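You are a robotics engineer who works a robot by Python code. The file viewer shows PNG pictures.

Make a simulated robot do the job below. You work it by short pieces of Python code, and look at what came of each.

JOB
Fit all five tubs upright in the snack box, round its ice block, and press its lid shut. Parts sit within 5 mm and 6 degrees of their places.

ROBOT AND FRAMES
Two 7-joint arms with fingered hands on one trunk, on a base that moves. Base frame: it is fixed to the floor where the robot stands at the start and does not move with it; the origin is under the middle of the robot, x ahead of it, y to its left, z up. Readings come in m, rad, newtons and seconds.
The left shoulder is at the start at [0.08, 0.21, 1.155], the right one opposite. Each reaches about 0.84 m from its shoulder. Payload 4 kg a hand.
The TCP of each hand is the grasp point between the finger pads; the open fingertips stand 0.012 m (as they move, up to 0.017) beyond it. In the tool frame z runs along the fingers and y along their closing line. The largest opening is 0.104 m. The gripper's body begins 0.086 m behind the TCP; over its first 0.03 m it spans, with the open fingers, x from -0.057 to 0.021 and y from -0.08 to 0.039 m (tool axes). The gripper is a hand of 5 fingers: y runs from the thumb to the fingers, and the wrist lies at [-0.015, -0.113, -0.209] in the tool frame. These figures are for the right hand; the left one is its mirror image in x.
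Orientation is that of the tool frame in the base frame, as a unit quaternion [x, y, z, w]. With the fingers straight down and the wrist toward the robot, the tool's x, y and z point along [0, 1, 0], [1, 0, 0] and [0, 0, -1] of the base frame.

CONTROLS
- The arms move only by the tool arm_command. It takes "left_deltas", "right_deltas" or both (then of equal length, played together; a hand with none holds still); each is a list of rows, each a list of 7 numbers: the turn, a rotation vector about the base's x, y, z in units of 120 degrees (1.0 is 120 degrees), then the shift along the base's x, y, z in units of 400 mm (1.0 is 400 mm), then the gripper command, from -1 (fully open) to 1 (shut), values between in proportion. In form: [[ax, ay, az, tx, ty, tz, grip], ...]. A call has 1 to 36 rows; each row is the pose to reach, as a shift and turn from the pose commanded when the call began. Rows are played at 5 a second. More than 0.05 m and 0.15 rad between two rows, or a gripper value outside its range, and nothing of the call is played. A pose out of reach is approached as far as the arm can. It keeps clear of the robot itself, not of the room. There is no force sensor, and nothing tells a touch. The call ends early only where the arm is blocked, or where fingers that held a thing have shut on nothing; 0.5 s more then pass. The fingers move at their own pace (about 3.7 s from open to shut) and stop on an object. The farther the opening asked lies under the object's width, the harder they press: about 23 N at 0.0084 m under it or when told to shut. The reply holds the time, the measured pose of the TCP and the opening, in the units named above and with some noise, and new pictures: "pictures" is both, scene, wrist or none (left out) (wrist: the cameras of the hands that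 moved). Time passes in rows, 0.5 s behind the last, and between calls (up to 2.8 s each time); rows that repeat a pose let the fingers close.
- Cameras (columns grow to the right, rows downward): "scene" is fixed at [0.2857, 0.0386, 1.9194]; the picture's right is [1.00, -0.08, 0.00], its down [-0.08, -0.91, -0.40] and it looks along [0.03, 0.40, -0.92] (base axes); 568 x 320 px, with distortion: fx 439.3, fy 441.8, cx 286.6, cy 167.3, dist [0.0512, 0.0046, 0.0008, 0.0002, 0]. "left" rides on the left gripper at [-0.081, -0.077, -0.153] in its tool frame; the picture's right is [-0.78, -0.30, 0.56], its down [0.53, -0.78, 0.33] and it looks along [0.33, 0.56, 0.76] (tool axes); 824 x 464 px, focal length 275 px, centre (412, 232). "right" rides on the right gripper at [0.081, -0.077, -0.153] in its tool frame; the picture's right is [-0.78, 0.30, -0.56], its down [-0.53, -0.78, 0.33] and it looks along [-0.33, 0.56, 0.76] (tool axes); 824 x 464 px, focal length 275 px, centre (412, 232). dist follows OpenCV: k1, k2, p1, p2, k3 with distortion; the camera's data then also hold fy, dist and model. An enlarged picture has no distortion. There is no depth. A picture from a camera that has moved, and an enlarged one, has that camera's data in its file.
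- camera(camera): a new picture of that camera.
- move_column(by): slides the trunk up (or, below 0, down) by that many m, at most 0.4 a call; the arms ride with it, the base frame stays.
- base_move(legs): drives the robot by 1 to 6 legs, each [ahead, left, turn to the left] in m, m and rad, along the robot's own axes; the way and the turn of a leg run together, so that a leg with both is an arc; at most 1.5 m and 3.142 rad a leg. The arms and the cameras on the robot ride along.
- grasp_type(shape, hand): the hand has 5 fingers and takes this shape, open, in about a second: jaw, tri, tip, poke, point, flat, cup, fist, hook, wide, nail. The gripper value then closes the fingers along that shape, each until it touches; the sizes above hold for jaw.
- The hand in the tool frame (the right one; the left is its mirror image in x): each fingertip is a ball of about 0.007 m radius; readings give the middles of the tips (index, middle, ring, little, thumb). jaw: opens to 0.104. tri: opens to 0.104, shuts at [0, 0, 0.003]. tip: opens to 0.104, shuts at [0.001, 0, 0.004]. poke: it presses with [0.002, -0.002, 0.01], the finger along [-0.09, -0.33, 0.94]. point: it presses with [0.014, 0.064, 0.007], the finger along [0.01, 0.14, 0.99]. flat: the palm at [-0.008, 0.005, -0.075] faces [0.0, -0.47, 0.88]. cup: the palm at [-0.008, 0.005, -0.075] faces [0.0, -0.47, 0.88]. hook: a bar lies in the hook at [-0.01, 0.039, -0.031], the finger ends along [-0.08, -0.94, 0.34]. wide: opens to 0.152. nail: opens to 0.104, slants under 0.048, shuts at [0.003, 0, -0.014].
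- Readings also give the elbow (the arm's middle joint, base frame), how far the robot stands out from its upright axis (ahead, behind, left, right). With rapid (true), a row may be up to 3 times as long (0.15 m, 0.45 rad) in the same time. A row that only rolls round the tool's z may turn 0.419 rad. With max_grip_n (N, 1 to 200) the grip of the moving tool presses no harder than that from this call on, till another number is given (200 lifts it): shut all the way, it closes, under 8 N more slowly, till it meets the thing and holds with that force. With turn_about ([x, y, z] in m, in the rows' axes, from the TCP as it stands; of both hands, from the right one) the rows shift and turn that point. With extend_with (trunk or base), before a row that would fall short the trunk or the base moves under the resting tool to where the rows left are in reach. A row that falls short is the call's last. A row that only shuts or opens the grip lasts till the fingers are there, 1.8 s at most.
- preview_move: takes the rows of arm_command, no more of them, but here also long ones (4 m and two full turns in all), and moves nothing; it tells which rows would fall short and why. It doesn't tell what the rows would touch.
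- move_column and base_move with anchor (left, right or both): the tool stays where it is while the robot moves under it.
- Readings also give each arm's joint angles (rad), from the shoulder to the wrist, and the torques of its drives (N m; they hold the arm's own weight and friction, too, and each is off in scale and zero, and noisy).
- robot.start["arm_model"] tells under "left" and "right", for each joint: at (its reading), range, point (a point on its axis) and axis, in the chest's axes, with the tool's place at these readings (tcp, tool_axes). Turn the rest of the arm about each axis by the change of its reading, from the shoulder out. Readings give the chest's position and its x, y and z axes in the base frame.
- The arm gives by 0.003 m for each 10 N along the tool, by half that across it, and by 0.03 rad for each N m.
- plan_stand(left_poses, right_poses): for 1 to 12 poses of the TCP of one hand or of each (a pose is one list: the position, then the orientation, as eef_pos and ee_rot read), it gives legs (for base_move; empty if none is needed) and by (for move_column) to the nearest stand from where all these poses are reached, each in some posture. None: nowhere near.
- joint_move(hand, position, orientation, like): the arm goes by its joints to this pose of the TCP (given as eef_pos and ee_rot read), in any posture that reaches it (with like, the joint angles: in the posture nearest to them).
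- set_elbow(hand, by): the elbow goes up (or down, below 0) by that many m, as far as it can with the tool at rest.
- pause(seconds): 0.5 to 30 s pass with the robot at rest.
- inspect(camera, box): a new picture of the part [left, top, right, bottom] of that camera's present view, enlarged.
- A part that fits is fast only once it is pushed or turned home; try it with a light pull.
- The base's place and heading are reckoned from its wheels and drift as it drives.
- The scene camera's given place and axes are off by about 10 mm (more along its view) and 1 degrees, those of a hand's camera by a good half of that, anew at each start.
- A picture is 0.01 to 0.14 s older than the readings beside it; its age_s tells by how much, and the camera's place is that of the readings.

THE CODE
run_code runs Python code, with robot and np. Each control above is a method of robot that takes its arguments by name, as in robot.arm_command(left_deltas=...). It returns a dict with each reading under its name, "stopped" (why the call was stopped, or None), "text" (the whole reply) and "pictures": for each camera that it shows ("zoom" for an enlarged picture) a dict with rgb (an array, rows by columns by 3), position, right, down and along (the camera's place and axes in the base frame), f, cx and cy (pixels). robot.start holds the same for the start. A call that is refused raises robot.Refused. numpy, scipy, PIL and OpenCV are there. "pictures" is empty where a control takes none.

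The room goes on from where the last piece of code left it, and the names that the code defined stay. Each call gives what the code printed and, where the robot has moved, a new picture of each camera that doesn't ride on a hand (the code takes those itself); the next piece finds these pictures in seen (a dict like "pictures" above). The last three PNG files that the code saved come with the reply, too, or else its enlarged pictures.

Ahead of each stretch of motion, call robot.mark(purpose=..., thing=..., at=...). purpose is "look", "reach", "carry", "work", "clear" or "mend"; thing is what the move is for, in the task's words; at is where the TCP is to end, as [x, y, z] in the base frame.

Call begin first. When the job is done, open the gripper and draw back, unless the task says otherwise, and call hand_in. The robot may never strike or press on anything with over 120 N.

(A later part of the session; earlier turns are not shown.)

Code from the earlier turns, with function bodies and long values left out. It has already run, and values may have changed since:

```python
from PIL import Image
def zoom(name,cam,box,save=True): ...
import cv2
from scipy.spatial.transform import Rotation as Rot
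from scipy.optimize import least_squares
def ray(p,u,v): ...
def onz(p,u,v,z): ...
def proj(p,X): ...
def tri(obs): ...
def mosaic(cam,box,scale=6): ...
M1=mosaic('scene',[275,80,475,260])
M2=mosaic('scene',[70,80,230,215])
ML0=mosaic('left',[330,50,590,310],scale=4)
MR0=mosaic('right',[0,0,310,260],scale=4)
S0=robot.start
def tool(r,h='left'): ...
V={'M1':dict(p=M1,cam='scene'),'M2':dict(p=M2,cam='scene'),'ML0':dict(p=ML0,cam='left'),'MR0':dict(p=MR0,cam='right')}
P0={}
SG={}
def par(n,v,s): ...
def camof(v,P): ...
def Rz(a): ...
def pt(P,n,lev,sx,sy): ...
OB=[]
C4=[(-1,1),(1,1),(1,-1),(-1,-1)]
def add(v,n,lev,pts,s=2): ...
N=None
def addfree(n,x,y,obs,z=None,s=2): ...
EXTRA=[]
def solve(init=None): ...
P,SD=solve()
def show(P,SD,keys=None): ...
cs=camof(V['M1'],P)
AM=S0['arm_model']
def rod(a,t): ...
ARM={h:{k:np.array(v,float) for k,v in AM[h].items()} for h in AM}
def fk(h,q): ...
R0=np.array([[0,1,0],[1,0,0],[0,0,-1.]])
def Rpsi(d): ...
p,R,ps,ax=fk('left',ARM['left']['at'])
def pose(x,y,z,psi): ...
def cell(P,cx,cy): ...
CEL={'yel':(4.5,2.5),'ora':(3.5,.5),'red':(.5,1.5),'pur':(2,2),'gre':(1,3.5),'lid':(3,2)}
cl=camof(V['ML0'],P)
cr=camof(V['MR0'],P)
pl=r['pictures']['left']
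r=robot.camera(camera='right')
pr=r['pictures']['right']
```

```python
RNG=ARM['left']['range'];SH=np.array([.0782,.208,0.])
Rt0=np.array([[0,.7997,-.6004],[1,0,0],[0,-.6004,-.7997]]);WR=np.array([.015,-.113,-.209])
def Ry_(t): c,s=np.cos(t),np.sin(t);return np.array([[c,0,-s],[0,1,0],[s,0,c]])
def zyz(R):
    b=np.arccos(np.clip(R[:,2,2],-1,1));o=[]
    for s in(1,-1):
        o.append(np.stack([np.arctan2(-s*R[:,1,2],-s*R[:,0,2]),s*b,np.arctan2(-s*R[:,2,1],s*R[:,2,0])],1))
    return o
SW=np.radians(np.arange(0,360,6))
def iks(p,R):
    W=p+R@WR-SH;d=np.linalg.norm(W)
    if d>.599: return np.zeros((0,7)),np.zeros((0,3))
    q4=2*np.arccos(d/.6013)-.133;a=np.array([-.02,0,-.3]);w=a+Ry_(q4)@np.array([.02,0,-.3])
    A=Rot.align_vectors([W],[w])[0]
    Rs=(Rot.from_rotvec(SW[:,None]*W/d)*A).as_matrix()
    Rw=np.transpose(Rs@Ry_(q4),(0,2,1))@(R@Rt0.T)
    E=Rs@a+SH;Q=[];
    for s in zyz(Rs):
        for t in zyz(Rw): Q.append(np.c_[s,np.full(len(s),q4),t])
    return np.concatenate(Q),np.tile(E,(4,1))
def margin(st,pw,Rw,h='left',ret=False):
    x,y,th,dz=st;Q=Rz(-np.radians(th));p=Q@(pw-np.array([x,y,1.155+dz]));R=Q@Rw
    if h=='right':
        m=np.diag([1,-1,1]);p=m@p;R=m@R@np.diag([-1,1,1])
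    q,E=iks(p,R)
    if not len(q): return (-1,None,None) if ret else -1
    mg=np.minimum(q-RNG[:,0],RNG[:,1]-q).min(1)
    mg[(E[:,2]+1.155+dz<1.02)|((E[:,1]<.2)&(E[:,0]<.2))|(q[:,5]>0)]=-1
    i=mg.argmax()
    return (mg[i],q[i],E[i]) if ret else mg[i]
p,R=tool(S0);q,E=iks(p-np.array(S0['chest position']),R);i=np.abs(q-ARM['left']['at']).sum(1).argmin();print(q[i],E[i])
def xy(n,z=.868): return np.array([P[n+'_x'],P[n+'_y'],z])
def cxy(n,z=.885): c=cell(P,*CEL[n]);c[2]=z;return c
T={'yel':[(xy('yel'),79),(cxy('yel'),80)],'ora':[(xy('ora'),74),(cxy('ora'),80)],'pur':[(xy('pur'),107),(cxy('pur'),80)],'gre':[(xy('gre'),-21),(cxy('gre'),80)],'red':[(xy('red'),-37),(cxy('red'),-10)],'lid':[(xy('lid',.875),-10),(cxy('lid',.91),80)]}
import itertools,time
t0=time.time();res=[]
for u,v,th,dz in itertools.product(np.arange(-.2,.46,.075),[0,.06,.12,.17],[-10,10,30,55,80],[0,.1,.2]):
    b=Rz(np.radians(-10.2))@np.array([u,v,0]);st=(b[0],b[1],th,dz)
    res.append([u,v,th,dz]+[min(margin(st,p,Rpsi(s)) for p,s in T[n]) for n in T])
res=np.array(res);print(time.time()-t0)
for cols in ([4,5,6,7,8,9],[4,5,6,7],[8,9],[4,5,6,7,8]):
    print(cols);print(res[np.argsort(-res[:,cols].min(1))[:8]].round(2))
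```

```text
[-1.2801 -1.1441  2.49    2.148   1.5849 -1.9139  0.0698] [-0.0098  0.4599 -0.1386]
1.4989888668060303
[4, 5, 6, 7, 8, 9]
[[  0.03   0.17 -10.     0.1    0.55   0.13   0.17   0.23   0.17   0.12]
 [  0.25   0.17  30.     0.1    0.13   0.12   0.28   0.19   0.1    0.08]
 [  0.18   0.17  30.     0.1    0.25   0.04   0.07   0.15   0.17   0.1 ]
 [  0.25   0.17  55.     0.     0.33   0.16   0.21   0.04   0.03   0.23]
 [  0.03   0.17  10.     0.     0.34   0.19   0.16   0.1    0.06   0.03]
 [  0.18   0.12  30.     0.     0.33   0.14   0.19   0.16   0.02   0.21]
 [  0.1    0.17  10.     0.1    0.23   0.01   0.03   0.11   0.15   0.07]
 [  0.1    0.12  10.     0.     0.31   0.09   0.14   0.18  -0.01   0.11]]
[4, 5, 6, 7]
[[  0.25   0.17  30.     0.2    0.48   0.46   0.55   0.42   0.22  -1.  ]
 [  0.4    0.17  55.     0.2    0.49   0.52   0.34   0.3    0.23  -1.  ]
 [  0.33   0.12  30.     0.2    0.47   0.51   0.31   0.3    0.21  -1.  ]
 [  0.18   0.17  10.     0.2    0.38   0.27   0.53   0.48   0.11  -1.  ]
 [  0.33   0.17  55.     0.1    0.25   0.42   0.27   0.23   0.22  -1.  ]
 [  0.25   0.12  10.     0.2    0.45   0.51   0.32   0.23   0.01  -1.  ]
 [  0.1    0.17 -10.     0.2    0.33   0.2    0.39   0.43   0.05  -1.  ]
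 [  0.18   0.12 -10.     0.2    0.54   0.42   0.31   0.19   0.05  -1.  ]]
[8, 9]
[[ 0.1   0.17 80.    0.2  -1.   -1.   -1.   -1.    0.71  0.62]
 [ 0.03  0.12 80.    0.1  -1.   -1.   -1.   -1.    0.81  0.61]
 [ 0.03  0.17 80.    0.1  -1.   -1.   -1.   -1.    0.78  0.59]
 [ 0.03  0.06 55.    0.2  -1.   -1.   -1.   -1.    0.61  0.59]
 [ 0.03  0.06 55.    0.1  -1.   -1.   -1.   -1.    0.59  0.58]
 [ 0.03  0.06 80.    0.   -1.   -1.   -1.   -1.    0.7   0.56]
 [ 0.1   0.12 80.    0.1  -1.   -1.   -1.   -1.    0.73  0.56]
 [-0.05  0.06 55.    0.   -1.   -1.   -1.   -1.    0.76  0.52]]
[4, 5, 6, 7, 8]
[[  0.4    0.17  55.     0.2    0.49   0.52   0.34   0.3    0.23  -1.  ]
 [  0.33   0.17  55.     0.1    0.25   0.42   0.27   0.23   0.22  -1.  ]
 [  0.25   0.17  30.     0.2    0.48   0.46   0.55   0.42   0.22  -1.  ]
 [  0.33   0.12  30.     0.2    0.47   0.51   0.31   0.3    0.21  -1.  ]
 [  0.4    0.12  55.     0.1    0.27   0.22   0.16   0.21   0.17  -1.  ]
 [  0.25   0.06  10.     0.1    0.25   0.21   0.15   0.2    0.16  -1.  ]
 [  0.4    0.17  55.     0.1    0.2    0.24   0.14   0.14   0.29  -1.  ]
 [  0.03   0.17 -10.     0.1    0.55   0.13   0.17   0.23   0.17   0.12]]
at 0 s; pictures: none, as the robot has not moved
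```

```python
up=lambda p,d:p+np.array([0,0,d])
def mm(st,lst,h): return min(margin(st,up(p,d),Rpsi(s),h) for p,s in lst for d in (0,.07))
opts={'yelR':(T['yel'],'right'),'yelL':([(xy('yel'),-101),(cxy('yel'),-100)],'left'),'ora':(T['ora'],'left'),'pur':(T['pur'],'left'),'gre+':(T['gre'],'left'),'gre-':([(xy('gre'),-21),(cxy('gre'),-100)],'left'),'red':(T['red'],'left')}
res=[]
for u,v,th,dz in itertools.product(np.arange(.1,.31,.04),[.1,.125,.15],[-10,0,10,20,30],[.1,.15,.2,.25]):
    b=Rz(np.radians(-10.2))@np.array([u,v,0]);st=(b[0],b[1],th,dz)
    res.append([u,v,th,dz]+[mm(st,*opts[n]) for n in opts])
res=np.array(res);print(list(opts))
for cols in ([4,6,7,8],[5,6,7,9],[4,6,7,9]):
    print(cols);print(res[np.argsort(-res[:,cols].min(1))[:8]].round(2))
# fingertips projected in the hand cameras
FL=mosaic('left',[330,180,490,420],scale=4);FR=mosaic('right',[360,170,530,400],scale=4)
ims=[]
for m,h in((FL,'left'),(FR,'right')):
    p,R=tool(S0,h);im=m['rgb'].copy()
    print(h,R.T@(m['position']-p),R.T@m['right'],R.T@m['down'],R.T@m['along'])
    for t in S0[h+'_fingertips']:
        X=p+R@np.array(t);uv=proj(m,X)[0];rr=.007*m['f']/((X-m['position'])@m['along'])
        cv2.circle(im,(int(uv[0]),int(uv[1])),int(rr),(255,0,0),1)
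    Image.fromarray(im).save(h+'_f.png')
```

```text
['yelR', 'yelL', 'ora', 'pur', 'gre+', 'gre-', 'red']
[4, 6, 7, 8]
[[ 0.22  0.15 10.    0.25  0.72  0.44  0.42  0.43  0.28  0.29 -0.05]
 [ 0.26  0.15 30.    0.2   0.85  0.58  0.33  0.33  0.27  0.3   0.17]
 [ 0.26  0.15 20.    0.25  1.02  0.51  0.5   0.43  0.26  0.26  0.02]
 [ 0.3   0.12 30.    0.2   0.86  0.61  0.37  0.26  0.24  0.27  0.16]
 [ 0.26  0.12 20.    0.2   0.97  0.54  0.39  0.27  0.24  0.36  0.05]
 [ 0.22  0.12 10.    0.2   0.8   0.43  0.29  0.27  0.24  0.38  0.03]
 [ 0.3   0.15 30.    0.2   0.83  0.58  0.4   0.27  0.23  0.35  0.07]
 [ 0.22  0.15 10.    0.2   0.92  0.41  0.25  0.28  0.23  0.33 -0.07]]
[5, 6, 7, 9]
[[  0.22   0.15   0.     0.25   0.44   0.4    0.39   0.31   0.12   0.35  -0.  ]
 [  0.26   0.15  10.     0.25   0.85   0.42   0.42   0.31   0.11   0.36  -0.01]
 [  0.3    0.15  20.     0.25   0.98   0.42   0.44   0.3    0.12   0.36   0.  ]
 [  0.18   0.15 -10.     0.25  -1.     0.38   0.31   0.3    0.12   0.33   0.01]
 [  0.26   0.15  30.     0.2    0.85   0.58   0.33   0.33   0.27   0.3    0.17]
 [  0.22   0.15  10.     0.25   0.72   0.44   0.42   0.43   0.28   0.29  -0.05]
 [  0.26   0.15  20.     0.2    0.92   0.51   0.35   0.28   0.23   0.34  -0.05]
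 [  0.22   0.12  10.     0.2    0.8    0.43   0.29   0.27   0.24   0.38   0.03]]
[4, 6, 7, 9]
[[ 0.22  0.15  0.    0.25  0.44  0.4   0.39  0.31  0.12  0.35 -0.  ]
 [ 0.26  0.15 10.    0.25  0.85  0.42  0.42  0.31  0.11  0.36 -0.01]
 [ 0.3   0.15 20.    0.25  0.98  0.42  0.44  0.3   0.12  0.36  0.  ]
 [ 0.26  0.15 30.    0.2   0.85  0.58  0.33  0.33  0.27  0.3   0.17]
 [ 0.22  0.15 10.    0.25  0.72  0.44  0.42  0.43  0.28  0.29 -0.05]
 [ 0.26  0.15 20.    0.2   0.92  0.51  0.35  0.28  0.23  0.34 -0.05]
 [ 0.22  0.12 10.    0.2   0.8   0.43  0.29  0.27  0.24  0.38  0.03]
 [ 0.3   0.15 30.    0.2   0.83  0.58  0.4   0.27  0.23  0.35  0.07]]
left [-0.0821 -0.0751 -0.1519] [-0.7768 -0.2929  0.5574] [ 0.5317 -0.7794  0.3313] [0.3374 0.5536 0.7612]
right [ 0.081  -0.0774 -0.1515] [-0.7752  0.2983 -0.5568] [-0.5366 -0.7761  0.3312] [-0.3334  0.5555  0.7617]
at 0 s; pictures: left_f.png, right_f.png
```

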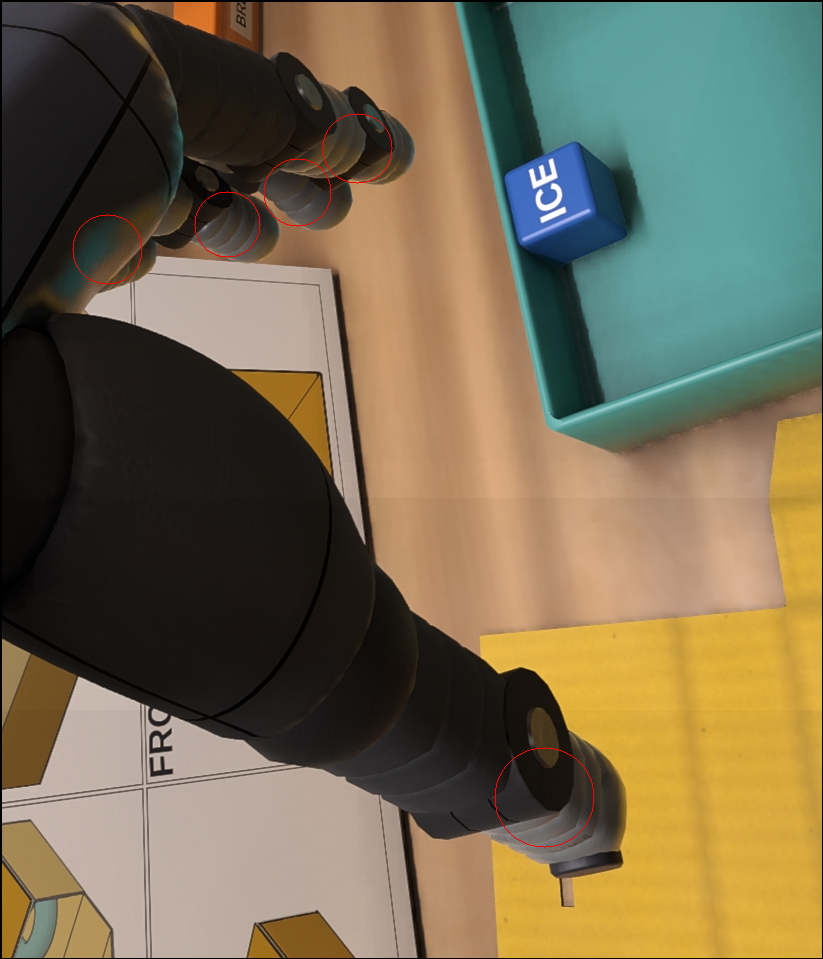

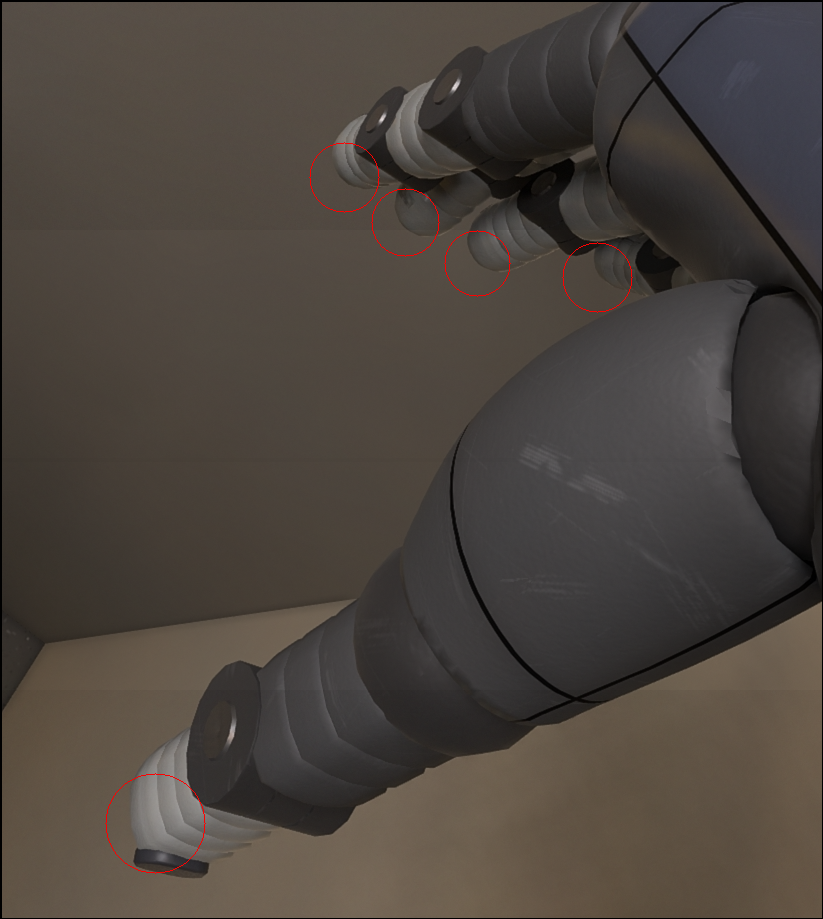

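```python
r=robot.camera(camera='left');print(r.keys(),r['text'])
NOM=np.array([[0.006,0.059,0.003],[-0.011,0.059,0.004],[-0.028,0.06,0],[-0.043,0.057,-0.019],[0,-0.06,0.002]])
V['FL']=dict(p=FL,cam='left');V['FR']=dict(p=FR,cam='right')
CT={'left':np.array([-.081,-.077,-.153]),'right':np.array([.081,-.077,-.153])}
FO={'FL':('left',[(380,150),(320,197),(246,229),(122,250),(578,803)]),'FR':('right',[(366,153),(427,203),(499,239),(628,257),(180,803)])}
def fres(P,cams):
    o=[]
    for v,(h,q) in FO.items():
        p,R=tool(S0,h);p=V[v]['p']['position']-R@CT[h]
        t=(NOM*([-1,1,1] if h=='left' else 1)+np.array(S0[h+'_fingertips']))/2
        o.append(((proj(cams[v],p+t@R.T)-q)/np.array([4,4,4,8,8])[:,None]).ravel())
    return np.concatenate(o)
EXTRA=[fres];P,SD=solve(P);show(P,SD)
DEG=np.radians(120)
def row(p0,Ra,p,R,g): return list(Rot.from_matrix(R@Ra.T).as_rotvec()/DEG)+list((np.array(p)-p0)/.4)+[float(g)]
def inrobot(st,pw,Rw):
    x,y,th,dz=st;Q=Rz(-np.radians(th));return Q@(pw-np.array([x,y,dz])),Q@Rw
b=Rz(np.radians(-10.2))@np.array([.22,.135,0]);stA=(b[0],b[1],10,.22);print(stA)
def prev(st,h,lst):
    p0,Ra=tool(S0,h);rows=[row(p0,Ra,*inrobot(st,p,Rpsi(s)),0) for p,s in lst]
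    print(h,robot.preview_move(**{h+'_deltas':rows})['text'])
def seq(n):
    (a,s),(b,t)=T[n];return [(up(a,.07),s),(a,s),(up(a,.07),s),(up(b,.055),t),(b,t),(up(b,.055),t)]
prev(stA,'right',seq('yel'))
prev(stA,'left',seq('ora')+seq('pur')+seq('gre'))
for n,h in (('yel','right'),('ora','left'),('pur','left'),('gre','left')):
    for p,s in T[n]: print(n,margin(stA,p,Rpsi(s),h,True))
```

```text
dict_keys(['stopped', 'text', 'taken', 'pictures']) taken
rms 0.7412138454940426
scene_t0 4.1±4.8; scene_r0 -0.04±0.25°; scene_t1 -1.3±4.7; scene_r1 -0.04±0.25°; scene_t2 14.4±4.8; scene_r2 1.43±0.18°; left_t0 -2.8±0.8; left_r0 0.24±0.20°; left_t1 -1.6±0.9; left_r1 -0.12±0.17°; left_t2 0.1±1.6; left_r2 0.02±0.18°; right_t0 -4.1±1.0; right_r0 0.02±0.22°; right_t1 5.4±0.9; right_r1 -0.19±0.24°; right_t2 4.9±1.7; right_r2 -0.28±0.16°; zt 821.6±3.4; hb 48.3±1.1; ht 34.8±0.5; hh 14.1±0.4; hl 33.6±0.4; hw 11.0±0.4; fl 14.9±1.5; hlid 38.5±2.4; hlh 21.2±1.3; lhl 68.9±1.1; lhw 14.6±0.8; wall 5.1±0.7; box_x 426.1±1.7; box_y 371.8±1.1; box_a -10.39±0.21°; box_L 210.3±1.4; box_W 142.2±1.1; yel_x 680.4±3.2; yel_y 321.5±1.2; yel_a -10.64±0.24°; yel_L 99.0±0.8; yel_W 99.3±0.7; ora_x 684.1±3.4; ora_y 557.6±2.5; ora_a -16.12±0.33°; ora_L 166.7±1.4; ora_W 31.2±0.8; gre_x 688.6±3.6; gre_y 643.7±3.1; gre_a 69.34±0.68°; gre_L 66.1±1.1; gre_W 31.7±0.8; pur_x 603.0±3.1; pur_y 668.6±3.2; pur_a 16.98±0.55°; pur_L 65.3±0.9; pur_W 64.2±0.9; red_x 50.0±1.9; red_y 507.4±2.3; red_a 52.46±0.48°; red_L 99.3±1.0; red_W 31.3±0.9; lid_x -71.6±3.0; lid_y 679.0±3.8; lid_a 79.94±0.38°; lid_L 215.6±2.3; lid_W 148.1±1.9; ice_x 418.7±1.7; ice_y 425.5±1.3; ice_a -10.46±0.73°; ice_L 32.9±0.6; ice_W 32.4±0.6; hi 46.6±1.5; tc_x 765.0±4.1; tc_y 209.8±1.5; pc_x 479.1±2.5; pc_y 551.6±2.6; pc_z 823.4±4.2; y1_x 316.2±1.3; y1_y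 399.2±1.4; y2_x 296.7±1.2; y2_y 339.3±1.2
(np.float64(0.24042947369637696), np.float64(0.09390776420553933), 10, 0.22)
right every row is in reach
right fingertips at the last pose, as now bent (base frame): [[0.299, 0.296, 0.717], [0.315, 0.291, 0.716], [0.331, 0.286, 0.72], [0.345, 0.279, 0.739], [0.265, 0.184, 0.718]]
left left hand would fall short: row 1, 2, 3, 4, 13, 14, 15 (row 1: joint 1 at its end (1 is at the shoulder); short by 0.072 m and 0.192 rad; another posture of the arm reaches the last pose; with extend_with the robot looks for a place from which the rows are in reach)
left fingertips at the last pose, as now bent (base frame): [[0.211, 0.365, 0.718], [0.195, 0.371, 0.717], [0.179, 0.378, 0.721], [0.164, 0.38, 0.74], [0.165, 0.257, 0.718]]
yel (np.float64(0.7750104727960254), array([-0.5468,  0.5767, -0.0773,  0.8099,  0.4972, -0.8838, -0.8015]), array([ 0.2045,  0.133 , -0.2624]))
yel (np.float64(1.148216804848546), array([-0.4372,  0.5024, -1.0361,  1.1831,  0.3125, -0.8309,  0.1948]), array([ 0.2083,  0.1662, -0.2678]))
ora (np.float64(1.0722446253999136), array([-0.5058,  0.676 ,  1.4039,  1.1072, -1.0987, -0.7653,  0.6901]), array([ 0.2306,  0.1011, -0.2361]))
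ora (np.float64(0.5547771604443974), array([ 0.0991, -0.5712, -0.5221,  1.8809, -0.9263, -1.4524,  1.7309]), array([-0.0987,  0.2004, -0.243 ]))
pur (np.float64(0.8999724522479498), array([-0.1304,  0.8732,  1.5774,  0.9349, -1.6095, -0.7838,  1.1301]), array([ 0.3037,  0.1583, -0.1926]))
pur (np.float64(0.4630669472303137), array([-0.6046, -0.6889, -0.0231,  1.9849, -0.632 , -1.5122,  1.9544]), array([-0.0911,  0.3255, -0.2189]))
gre (np.float64(0.35464050726423135), array([ 0.8779,  0.8826, -0.7428,  0.3896,  1.2963, -1.0116, -1.4669]), array([ 0.2098,  0.3877, -0.2019]))
gre (np.float64(0.33729083215925115), array([-0.004 , -0.8146,  0.0213,  2.0158, -0.6815, -1.0599,  1.5136]), array([-0.1538,  0.2085, -0.1913]))
at 0 s; pictures: scene
```

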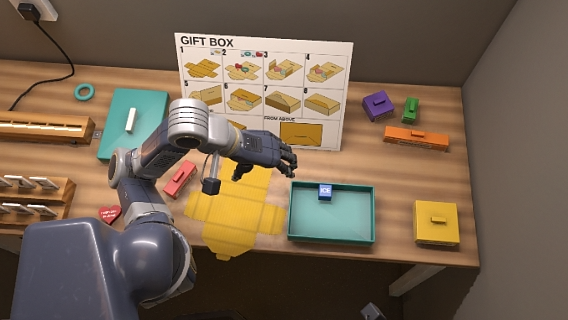

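```python
def margin(st,pw,Rw,h='left',ret=False):
    x,y,th,dz=st;Q=Rz(-np.radians(th));p=Q@(pw-np.array([x,y,1.155+dz]));R=Q@Rw
    if h=='right':
        m=np.diag([1,-1,1]);p=m@p;R=m@R@np.diag([-1,1,1])
    q,E=iks(p,R)
    if not len(q): return (-1,None,None) if ret else -1
    lo=RNG[:,0].copy();lo[1]=-.15
    mg=np.minimum(q-lo,RNG[:,1]-q).min(1)
    mg[(E[:,2]+1.155+dz<1.02)|((E[:,1]<.2)&(E[:,0]<.2))|(q[:,5]>0)]=-1
    i=mg.argmax()
    return (mg[i],q[i],E[i]) if ret else mg[i]
opts={'yelR':(T['yel'],'right'),'oraP':(T['ora'][:1],'left'),'oraB':(T['ora'][1:],'left'),'purP':(T['pur'][:1],'left'),'pur90':(T['pur'][1:],'left'),'pur0':([(cxy('pur'),-10)],'left'),'greP':(T['gre'][:1],'left'),'gre+':(T['gre'][1:],'left'),'gre-':([(cxy('gre'),-100)],'left'),'red':(T['red'],'left'),'lidP':(T['lid'][:1],'left')}
res=[]
for u,v,th,dz in itertools.product(np.arange(.1,.42,.04),[.12,.15,.18],[0,15,30,45,60],[.1,.15,.2,.25]):
    b=Rz(np.radians(-10.2))@np.array([u,v,0]);st=(b[0],b[1],th,dz)
    res.append([u,v,th,dz]+[mm(st,*opts[n]) for n in opts])
res=np.array(res);print(list(opts))
sc=np.c_[res[:,4:8],res[:,8:10].max(1),res[:,10],res[:,11:13].max(1)].min(1)
for v in(.12,.15,.18):
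    m=res[:,1]==v;print(res[m][np.argsort(-sc[m])[:6]].round(2))
sc2=np.minimum(sc,res[:,13:].min(1));print(res[np.argsort(-sc2)[:6]].round(2))
```

```text
['yelR', 'oraP', 'oraB', 'purP', 'pur90', 'pur0', 'greP', 'gre+', 'gre-', 'red', 'lidP']
[[ 0.3   0.12 45.    0.1   0.61  0.92  0.06  0.84  0.1   0.17  0.09  0.08  0.56  0.09 -1.  ]
 [ 0.26  0.12 15.    0.1   0.9   0.99  0.09  0.96 -0.17  0.06  0.74 -0.26  0.44  0.1  -1.  ]
 [ 0.14  0.12 15.    0.1   0.89  0.92  0.06  0.76  0.09  0.13  0.17  0.16  0.47  0.02  0.09]
 [ 0.26  0.12 30.    0.15  0.85  1.07  0.07  0.88  0.02  0.05  0.27 -0.08  0.46 -0.01 -1.  ]
 [ 0.34  0.12 45.    0.15  0.65  0.87  0.05  0.88 -0.1   0.14  0.1  -0.09  0.53  0.05 -1.  ]
 [ 0.18  0.12  0.    0.1   0.67  1.01  0.11  0.96 -0.05  0.05  0.64 -0.16  0.41  0.06 -1.  ]]
[[ 0.1   0.15 15.    0.1   0.84  0.77  0.07  0.66  0.09  0.15  0.14  0.19  0.57  0.01  0.08]
 [ 0.34  0.15 45.    0.1   0.47  0.66  0.12  0.94 -0.01  0.07  0.64 -0.11  0.54  0.07 -1.  ]
 [ 0.18  0.15 15.    0.15  0.95  1.05  0.07  0.94  0.06 -0.1   0.53 -0.03  0.34 -0.22 -1.  ]
 [ 0.14  0.15  0.    0.15  0.46  1.04  0.11  1.    0.06 -0.12  0.59 -0.11  0.37 -0.19 -1.  ]
 [ 0.14  0.15  0.    0.1   0.63  1.    0.06  0.91  0.07 -0.02  0.69 -0.01  0.38 -0.1  -1.  ]
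 [ 0.38  0.15 45.    0.1   0.44  0.64  0.05  0.96 -0.24  0.08  0.77 -0.25  0.47  0.14 -1.  ]]
[[ 0.14  0.18  0.    0.1   0.78  1.01  0.11  0.92  0.13 -0.17  0.67 -0.01  0.38 -0.26 -0.43]
 [ 0.38  0.18  0.    0.1   0.82  0.36  0.11  0.6  -0.23  0.25  0.44  0.01  0.44 -1.   -1.  ]
 [ 0.26  0.18 30.    0.1   0.57  0.85  0.11  0.91  0.1  -0.14  0.88 -0.04  0.45 -0.2   0.02]
 [ 0.18  0.18 15.    0.2   0.84  0.98  0.09  0.89  0.1  -0.27  0.52 -0.1   0.29 -0.4  -1.  ]
 [ 0.18  0.18 15.    0.15  0.84  1.04  0.1   0.97  0.09 -0.22  0.72 -0.02  0.34 -0.37 -0.15]
 [ 0.38  0.18  0.    0.15  0.85  0.39  0.09  0.69  0.07  0.25  0.45  0.04  0.48 -1.   -1.  ]]
[[ 0.26  0.15 45.    0.1   0.5   0.88  0.03  0.79  0.12  0.13  0.17  0.14  0.61  0.04  0.19]
 [ 0.22  0.12 30.    0.1   0.79  0.99  0.03  0.83  0.09  0.12  0.23  0.11  0.58  0.04  0.11]
 [ 0.14  0.12 15.    0.1   0.89  0.92  0.06  0.76  0.09  0.13  0.17  0.16  0.47  0.02  0.09]
 [ 0.14  0.18 30.    0.1   0.61  0.7   0.08  0.62  0.06  0.17  0.17  0.16  0.67  0.02  0.03]
 [ 0.1   0.15 15.    0.1   0.84  0.77  0.07  0.66  0.09  0.15  0.14  0.19  0.57  0.01  0.08]
 [ 0.22  0.18 45.    0.1   0.38  0.82  0.07  0.69  0.08  0.14  0.16  0.21  0.66  0.01  0.12]]
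at 0 s; pictures: none, as the robot has not moved
```

```python
def prevm(st,lst):
    p0,Ra=tool(S0,'right');rows=[];m=np.diag([1,-1,1])
    for p,s in lst:
        p,R=inrobot(st,p,Rpsi(s));rows.append(row(p0,Ra,m@p,m@R@np.diag([-1,1,1]),0))
    r=robot.preview_move(right_deltas=rows);return r
T['gre-']=[(xy('gre'),-21),(cxy('gre'),-100)];T['pur0']=[(xy('pur'),107),(cxy('pur'),-10)]
def stand(u,v,th,dz): b=Rz(np.radians(-10.2))@np.array([u,v,0]);return (b[0],b[1],th,dz)
for s in [(.22,.135,10,.22),(.22,.15,10,.25),(.26,.15,30,.2),(.26,.15,20,.25),(.18,.15,10,.2),(.14,.15,0,.2)]:
    for lst in (seq('ora')+seq('pur')+seq('gre'),seq('ora')+seq('pur')+seq('gre-')):
        r=prevm(stand(*s),lst);print(s,r['text'].split('\n')[0])
print(r.keys())
```

```text
(0.22, 0.135, 10, 0.22) right hand would fall short: row 13, 14, 15 (row 13: joint 1 at its end (1 is at the shoulder); short by 0.026 m and 0.122 rad; another posture of the arm reaches the last pose; with extend_with the robot looks for a place from which the rows are in reach)
(0.22, 0.135, 10, 0.22) right hand would fall short: row 13, 14, 15, 16 (row 13: joint 1 at its end (1 is at the shoulder); short by 0.022 m and 0.105 rad; another posture of the arm reaches the last pose; with extend_with the robot looks for a place from which the rows are in reach)
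(0.22, 0.15, 10, 0.25) right hand would fall short: row 13, 14, 15 (row 13: joint 1 at its end (1 is at the shoulder); short by 0.027 m and 0.122 rad; another posture of the arm reaches the last pose; with extend_with the robot looks for a place from which the rows are in reach)
(0.22, 0.15, 10, 0.25) right hand would fall short: row 13, 14, 15, 16 (row 13: joint 1 at its end (1 is at the shoulder); short by 0.023 m and 0.105 rad; another posture of the arm reaches the last pose; with extend_with the robot looks for a place from which the rows are in reach)
(0.26, 0.15, 30, 0.2) right hand would fall short: row 13, 14, 15, 16 (row 13: joint 1 at its end (1 is at the shoulder); short by 0.131 m and 0.559 rad; another posture of the arm reaches the last pose; with extend_with the robot looks for a place from which the rows are in reach)
(0.26, 0.15, 30, 0.2) right hand would fall short: row 13, 14, 15, 16 (row 13: joint 1 at its end (1 is at the shoulder); short by 0.127 m and 0.559 rad; another posture of the arm reaches the last pose; with extend_with the robot looks for a place from which the rows are in reach)
(0.26, 0.15, 20, 0.25) right hand would fall short: row 13, 14, 15, 16 (row 13: joint 1 at its end (1 is at the shoulder); short by 0.062 m and 0.262 rad; another posture of the arm reaches the last pose; with extend_with the robot looks for a place from which the rows are in reach)
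(0.26, 0.15, 20, 0.25) right hand would fall short: row 13, 14, 15, 16 (row 13: joint 1 at its end (1 is at the shoulder); short by 0.058 m and 0.244 rad; another posture of the arm reaches the last pose; with extend_with the robot looks for a place from which the rows are in reach)
(0.18, 0.15, 10, 0.2) every row is in reach
(0.18, 0.15, 10, 0.2) right hand would fall short: row 16 (row 16: joint 1, 6 at its end (1 is at the shoulder); short by 0.057 m and 0.192 rad; another posture of the arm reaches the last pose; with extend_with the robot looks for a place from which the rows are in reach)
(0.14, 0.15, 0, 0.2) every row is in reach
(0.14, 0.15, 0, 0.2) right hand would fall short: row 16, 17, 18 (row 16: joint 1, 6 at its end (1 is at the shoulder); short by 0.08 m and 0.279 rad; another posture of the arm reaches the last pose; with extend_with the robot looks for a place from which the rows are in reach)
dict_keys(['stopped', 'text', 'right hand would fall short', 'right fingertips at the last pose, as now bent (base frame)', 'pictures'])
at 0 s; pictures: scene
```

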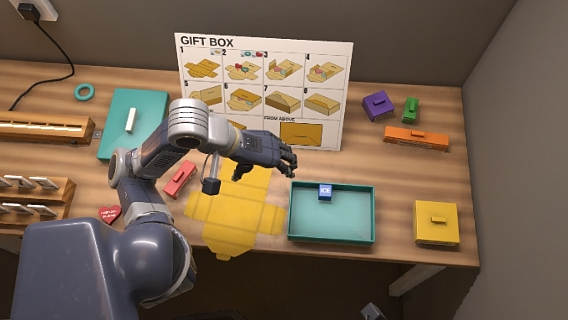

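```python
def ok(r): t=r['text'].split('\n')[0];return 'OK' if t.startswith('every') else t[t.find('row'):t.find('(1 is')][:60]
def prevr(st,lst):
    p0,Ra=tool(S0,'right');return robot.preview_move(right_deltas=[row(p0,Ra,*inrobot(st,p,Rpsi(s)),0) for p,s in lst])
t0=time.time()
for s in [(.16,.15,10,.18),(.14,.15,10,.18),(.18,.15,10,.18),(.16,.135,10,.18),(.16,.165,10,.18),(.2,.15,20,.18),(.18,.15,20,.15),(.22,.15,20,.18),(.22,.15,30,.13),(.24,.15,30,.15),(.26,.15,45,.1),(.12,.15,10,.13)]:
    st=stand(*s)
    print(s,ok(prevr(st,seq('yel'))),'|',ok(prevm(st,seq('ora')+seq('pur')+seq('gre')+seq('red')+seq('lid'))),round(time.time()-t0))
cs=camof(V['M1'],P);ps=dict(seen['scene']);ps.update({k:cs[k] for k in('position','right','down','along')})
UV=lambda p:Rz(np.radians(10.3))@p
for z in(.9,.95,1.,1.05):print(z,UV(onz(ps,353,42,z)),UV(onz(ps,175,33,z)))
print(UV(pt(P,'pc','free',0,0)))
```

```text
Traceback (most recent call last):
  File "code13", line 8, in <module>
    print(s,ok(prevr(st,seq('yel'))),'|',ok(prevm(st,seq('ora')+seq('pur')+seq('gre')+seq('red')+seq('lid'))),round(time.time()-t0))
                                            ~~~~~^^^^^^^^^^^^^^^^^^^^^^^^^^^^^^^^^^^^^^^^^^^^^^^^^^^^^^^^^^^
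  File "code12", line 6, in prevm
    r=robot.preview_move(right_deltas=rows);return r
Refused: row 24 goes too far
at 0 s; pictures: scene
```

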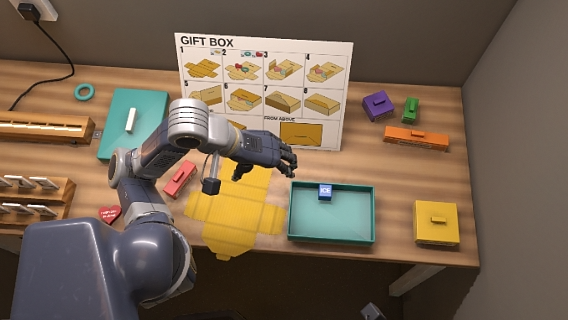

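```python
t0=time.time()
for s in [(.16,.15,10,.18),(.14,.15,10,.18),(.18,.15,10,.18),(.16,.135,10,.18),(.16,.165,10,.18),(.2,.15,20,.18),(.18,.15,20,.15),(.22,.15,20,.18),(.22,.15,30,.13),(.24,.15,30,.15),(.26,.15,45,.1),(.12,.15,10,.13)]:
    st=stand(*s)
    print(s,ok(prevr(st,seq('yel'))),'|',ok(prevm(st,seq('ora')+seq('pur')+seq('gre'))),'|',ok(prevm(st,seq('gre')+seq('red')+seq('lid'))),round(time.time()-t0))
cs=camof(V['M1'],P);ps=dict(seen['scene']);ps.update({k:cs[k] for k in('position','right','down','along')})
UV=lambda p:Rz(np.radians(10.3))@p
for z in(.9,.95,1.,1.05):print(z,UV(onz(ps,353,42,z)),UV(onz(ps,175,33,z)))
print(UV(pt(P,'pc','free',0,0)))
```

```text
(0.16, 0.15, 10, 0.18) OK | OK | row 7, 8, 9, 10, 11, 12, 13, 14, 15, 16, 17, 18 (row 7: the  8
(0.14, 0.15, 10, 0.18) OK | row 4 (row 4: joint 6 at its end  | row 7, 8, 9, 10, 16, 17, 18 (row 7: the arm would meet the r 18
(0.18, 0.15, 10, 0.18) OK | OK | row 7, 8, 9, 10, 11, 12, 13, 14, 15, 16, 17, 18 (row 7: the  24
(0.16, 0.135, 10, 0.18) OK | OK | row 7, 8, 9, 10, 13, 14, 15, 16, 17, 18 (row 7: the arm woul 30
(0.16, 0.165, 10, 0.18) OK | OK | row 7, 8, 9, 10, 11, 12, 13, 14, 15, 16, 17, 18 (row 7: join 32
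(0.2, 0.15, 20, 0.18) OK | OK | row 7, 8, 9, 10, 13, 14, 15, 16, 17, 18 (row 7: the arm woul 36
(0.18, 0.15, 20, 0.15) OK | row 4, 5, 6, 7 (row 4: joint 6 at its end  | row 7, 8, 9, 10, 16, 17, 18 (row 7: the arm would meet the r 43
(0.22, 0.15, 20, 0.18) OK | OK | row 7, 8, 9, 10, 11, 12, 13, 14, 15, 16, 17, 18 (row 7: the  48
(0.22, 0.15, 30, 0.13) OK | row 4, 5, 6, 7 (row 4: joint 6 at its end  | row 7, 8, 9, 10, 11, 16, 17, 18 (row 7: the arm would meet t 54
(0.24, 0.15, 30, 0.15) OK | row 4 (row 4: joint 6 at its end  | row 13, 14, 15, 16, 17, 18 (row 13: joint 2, 3 at its end  57
(0.26, 0.15, 45, 0.1) OK | row 4, 5, 6, 7, 10 (row 4: joint 1, 6 at its end  | row 7, 8, 9, 10, 11, 12, 13, 14, 15, 16 (row 7: the arm woul 60
(0.12, 0.15, 10, 0.13) OK | row 4, 5, 6 (row 4: joint 1, 6 at its end  | row 7, 8, 9, 10, 16, 17, 18 (row 7: the arm would meet the r 63
0.9 [0.3945 0.9339 0.9   ] [-0.1157  0.9322  0.9   ]
0.95 [0.3887 0.8923 0.95  ] [-0.0962  0.8907  0.95  ]
1.0 [0.3829 0.8507 1.    ] [-0.0767  0.8492  1.    ]
1.05 [0.3771 0.8091 1.05  ] [-0.0571  0.8077  1.05  ]
[0.3727 0.6284 0.8234]
at 0 s; pictures: scene
```

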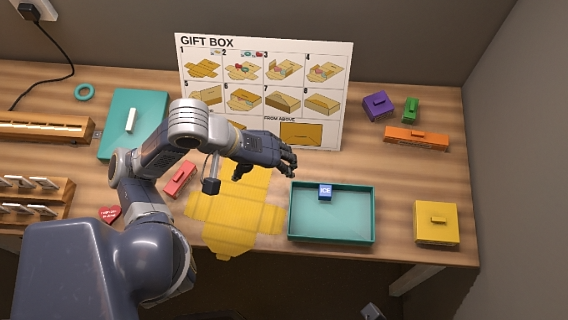

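```python
stA=stand(.18,.15,10,.19);print(stA)
robot.mark(purpose='reach',thing='crackers tub',at=[0.68,0.322,0.87])
r=robot.move_column(by=0.19,anchor='right');print(r['text']);last=r
LOG=[S0,r]
for c in ['left','right']:
    p=robot.camera(camera=c)['pictures'][c];Image.fromarray(p['rgb']).save(c+'.png')
    pp,R=tool(r,c);print(R.T@(p['position']-pp),R.T@p['right'],R.T@p['along'],p['position'],p['along'])
```

```text
(np.float64(0.20371792048240103), np.float64(0.1157540879378613), 10, 0.19)
time_s: 3.4
left_eef_pos: [0.2692, 0.4074, 1.2449]
left_ee_rot: [0.708, 0.706, -0.001, 0.0]
left_gripper_width: 0.1036
left_shape: jaw
left_fingertips: [[-0.0057, 0.0576, 0.0024], [0.0109, 0.0583, 0.0034], [0.0277, 0.0603, 0.0009], [0.0427, 0.0561, -0.0188], [-0.0003, -0.0592, 0.0016]]
left_joint angles: [-1.253, -1.159, 2.47, 2.155, 1.602, -1.888, 0.073]
left_joint torques: [-0.15, -8.58, 2.83, -0.89, 0.12, 0.96, -0.06]
left_elbow: [-0.0146, 0.461, 1.2082]
right_eef_pos: [0.4923, 0.0055, 1.0851]
right_ee_rot: [0.708, 0.707, -0.002, 0.001]
right_gripper_width: 0.1034
right_shape: jaw
right_fingertips: [[0.0057, 0.0587, 0.0031], [-0.011, 0.0591, 0.0038], [-0.0281, 0.0586, -0.0001], [-0.0428, 0.0571, -0.0193], [0.0, -0.0595, 0.0019]]
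right_joint angles: [-0.967, 0.632, 0.504, 1.71, -0.559, -1.621, 0.239]
right_joint torques: [1.61, 10.82, -1.14, 3.73, -0.37, 0.75, -0.07]
right_elbow: [0.1643, -0.07, 1.0917]
trunk travel left (down, up): [-0.72, 0.12]
robot x, y, heading: [0.0027, 0.0005, -0.001]
stands out: [0.57, 0.27, 0.523, 0.299]
chest position: [0.0023, 0.0028, 1.3443]
chest axes: [[1.0, 0.0, -0.0013], [0.0, 1.0, -0.0016], [0.0013, 0.0016, 1.0]]
[-0.08   -0.0746 -0.1537] [-0.7769 -0.293   0.5572] [0.336  0.5553 0.7607] [0.1946 0.3278 1.3988] [ 0.5552  0.3334 -0.762 ]
[ 0.0817 -0.0764 -0.1515] [-0.7763  0.2975 -0.5557] [-0.3321  0.5562  0.7617] [0.4162 0.0879 1.2364] [ 0.5547 -0.3361 -0.7611]
at 3 s; pictures: scene, left.png, right.png
```

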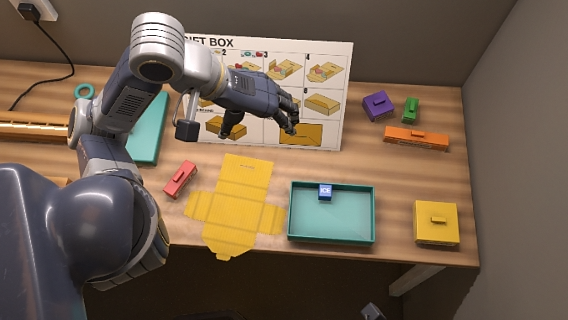

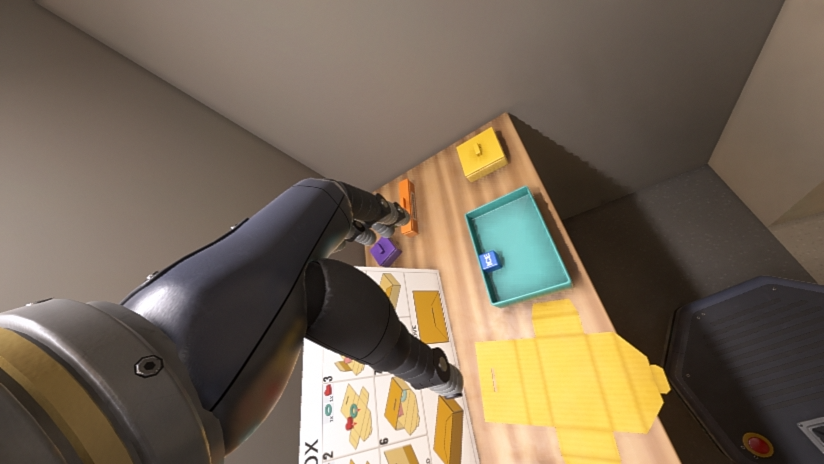

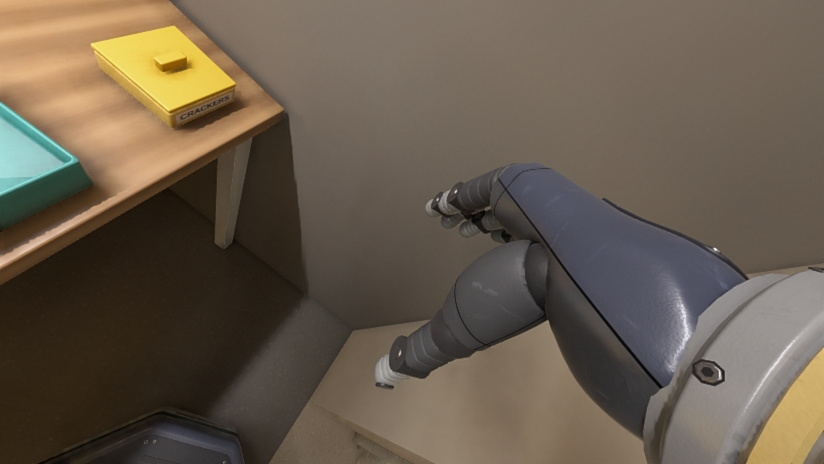

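```python
def view(name,cam,box,scale=4,st=None,save=True):
    m=mosaic(cam,box,scale);V[name]=dict(p=m,cam=cam,st=st,rd=last)
    if cam!='scene':
        V[name]['own']=name
        for i in range(3): par(f'{name}_t{i}',0,.0007);par(f'{name}_r{i}',0,.0015)
    if save: Image.fromarray(m['rgb']).save(name+'.png')
    return m
view('L1','left',[360,100,680,440],4)
view('M3','scene',[150,145,300,265],6)
CMD={h:[(tool(S0,h)[0]+tool(last,h)[0])/2,R0.copy(),-1.] for h in('left','right')};CMD['left'][0][2]=1.2455
def gw(w): return 1-2*w/.104
from scipy.spatial.transform import Slerp
def plan(h,wps,v=.04,w=.12,rnd=.02,gfrac=(0,1),nmin=2):
    p0,Ra,g0=CMD[h];ps=[p0]+[np.array(x[0],float) for x in wps];Rs=[Ra]+[x[1] for x in wps];gs=[g0]+[x[2] for x in wps]
    L=[max(np.linalg.norm(ps[i+1]-ps[i]),Rot.from_matrix(Rs[i+1]@Rs[i].T).magnitude()*v/w,1e-5) for i in range(len(wps))]
    s=np.r_[0,np.cumsum(L)];n=max(nmin,int(np.ceil(s[-1]/v))+2)
    sp=np.minimum(1,np.minimum(np.arange(1,n+1),np.arange(n,0,-1))/3);t=np.cumsum(sp)/sp.sum()*s[-1];t[-1]=s[-1]
    sl=Slerp(s,Rot.from_matrix(Rs));out=[];ps=np.array(ps)
    for x in t:
        d=min(rnd,x,s[-1]-x);xs=np.clip(x+np.linspace(-d,d,9),0,s[-1])
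        out.append((np.array([np.interp(xs,s,ps[:,k]).mean() for k in range(3)]),sl(xs).mean().as_matrix(),float(np.interp(x,s,gs))))
    return out
def play(h,tr,preview=True,other=None,**kw):
    global last
    trs={h:tr}
    if other:
        n=max(len(tr),len(other));trs={h:tr+[tr[-1]]*(n-len(tr)),('left' if h=='right' else 'right'):other+[other[-1]]*(n-len(other))}
    a={k+'_deltas':[row(CMD[k][0],CMD[k][1],*x) for x in t] for k,t in trs.items()}
    if preview:
        t=robot.preview_move(**a)['text']
        if not t.startswith('every'): print('NOT PLAYED',t);return None
    r=robot.arm_command(**a,**kw);last=r;LOG.append(r)
    for k,t in trs.items():
        CMD[k]=[t[-1][0].copy(),t[-1][1].copy(),t[-1][2]];rep(k)
    if r['stopped']: print('STOPPED',r['text'])
    return r
def rep(h):
    r=last;p,R=tool(r,h)
    print(h,'t',r['time_s'],'cmd',CMD[h][0],'err mm',(1000*(p-CMD[h][0])).round(1),'deg',np.degrees(Rot.from_matrix(R@CMD[h][1].T).as_rotvec()).round(2),'w',r[h+'_gripper_width'],'\n  q',r[h+'_joint angles'],'tq',r[h+'_joint torques'],'elb',r[h+'_elbow'],'chest',r['chest position'])
robot.mark(purpose='reach',thing='crackers tub',at=[0.68,0.322,0.87])
play('right',plan('right',[([.45,.065,1.01],Rpsi(69.4),gw(.04))]))
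print(last['right_fingertips'],last['stands out'])
p=robot.camera(camera='right')['pictures']['right'];Image.fromarray(p['rgb']).save('right.png')
```

```text
right t 7.0 cmd [0.45  0.065 1.01 ] err mm [-1.2 -0.3 -0.9] deg [ 0.    0.   -0.13] w 0.0399 
  q [-0.799, 0.511, 0.49, 1.562, 0.257, -1.593, -0.834] tq [1.46, 9.87, -0.09, 5.2, 0.64, 0.57, -0.05] elb [0.1668, -0.1083, 1.0777] chest [0.0024, 0.0028, 1.3447]
[[0.0057, 0.0272, 0.004], [-0.0107, 0.0265, 0.004], [-0.0269, 0.0281, 0.0006], [-0.0423, 0.0305, -0.0114], [-0.0006, -0.0278, 0.0032]] [0.517, 0.27, 0.523, 0.299]
at 7 s; pictures: scene, L1.png, M3.png, right.png
```

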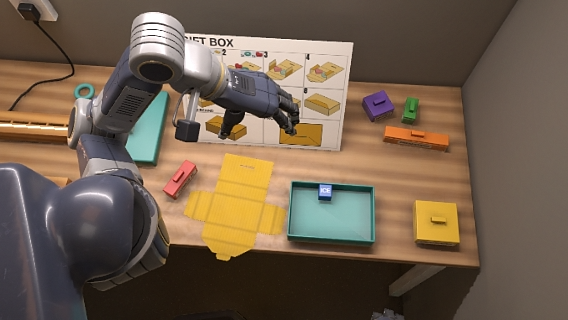

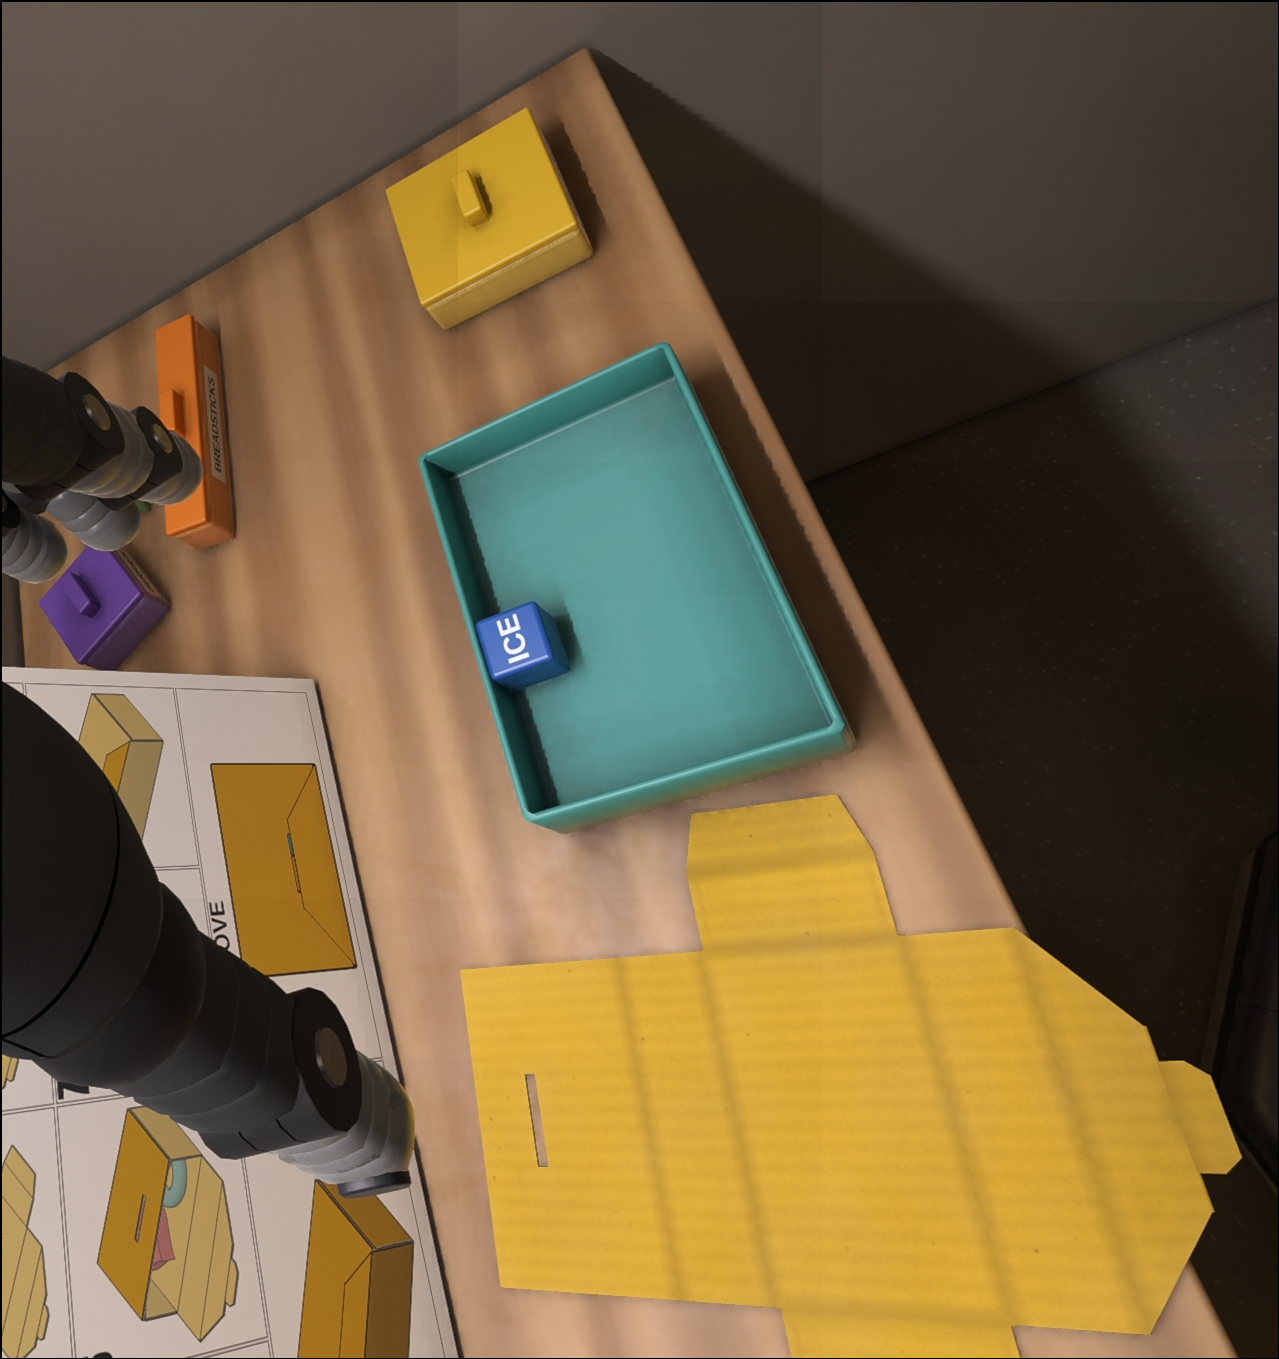

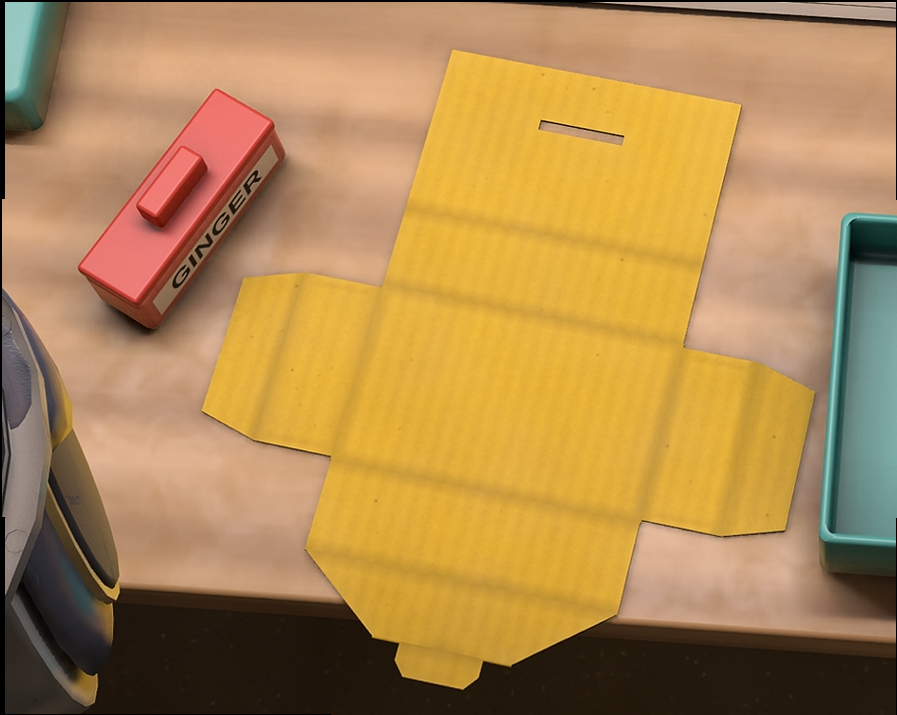

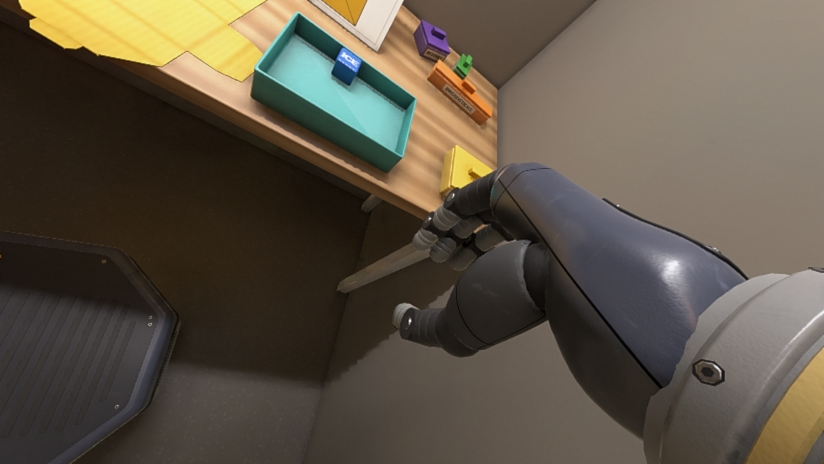

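```python
view('R1','right',[200,0,510,200],4)
robot.mark(purpose='reach',thing='crackers tub',at=[0.68,0.322,0.87])
d=Rz(np.radians(-5))@np.array([stA[0]-.0027,stA[1]-.0005,0])/.9987
r=robot.base_move(legs=[[float(d[0]),float(d[1]),float(np.radians(10))]]);print(r['text']);prevr_=last;last=r;LOG.append(r)
for c in ['left','right']:
    p=robot.camera(camera=c)['pictures'][c];Image.fromarray(p['rgb']).save(c+'.png')
```

```text
time_s: 9.4
left_eef_pos: [0.3893, 0.5625, 1.2438]
left_ee_rot: [0.642, 0.766, -0.001, 0.001]
left_gripper_width: 0.1036
left_shape: jaw
left_fingertips: [[-0.0057, 0.0576, 0.0024], [0.0109, 0.0583, 0.0034], [0.0277, 0.0603, 0.0009], [0.0427, 0.0561, -0.0188], [-0.0003, -0.0592, 0.0016]]
left_joint angles: [-1.253, -1.159, 2.471, 2.157, 1.604, -1.888, 0.075]
left_joint torques: [0.78, -8.45, 3.12, -0.27, 0.13, 0.87, -0.08]
left_elbow: [0.0992, 0.5638, 1.2112]
right_eef_pos: [0.6271, 0.2567, 1.0106]
right_ee_rot: [0.092, 0.996, -0.001, 0.0]
right_gripper_width: 0.0399
right_shape: jaw
right_fingertips: [[0.0057, 0.0272, 0.004], [-0.0107, 0.0265, 0.004], [-0.0269, 0.0281, 0.0006], [-0.0423, 0.0305, -0.0114], [-0.0006, -0.0278, 0.0032]]
right_joint angles: [-0.799, 0.511, 0.49, 1.564, 0.257, -1.595, -0.834]
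right_joint torques: [0.88, 9.8, 0.11, 5.23, 0.67, 0.5, -0.04]
right_elbow: [0.3795, 0.0359, 1.0741]
trunk travel left (down, up): [-0.72, 0.12]
robot x, y, heading: [0.191, 0.1169, 0.174]
stands out: [0.518, 0.27, 0.523, 0.299]
chest position: [0.1975, 0.1164, 1.3458]
chest axes: [[0.9845, 0.1752, -0.0019], [-0.1752, 0.9845, -0.0019], [0.0016, 0.0022, 1.0]]
at 9 s; pictures: scene, R1.png, left.png, right.png
```

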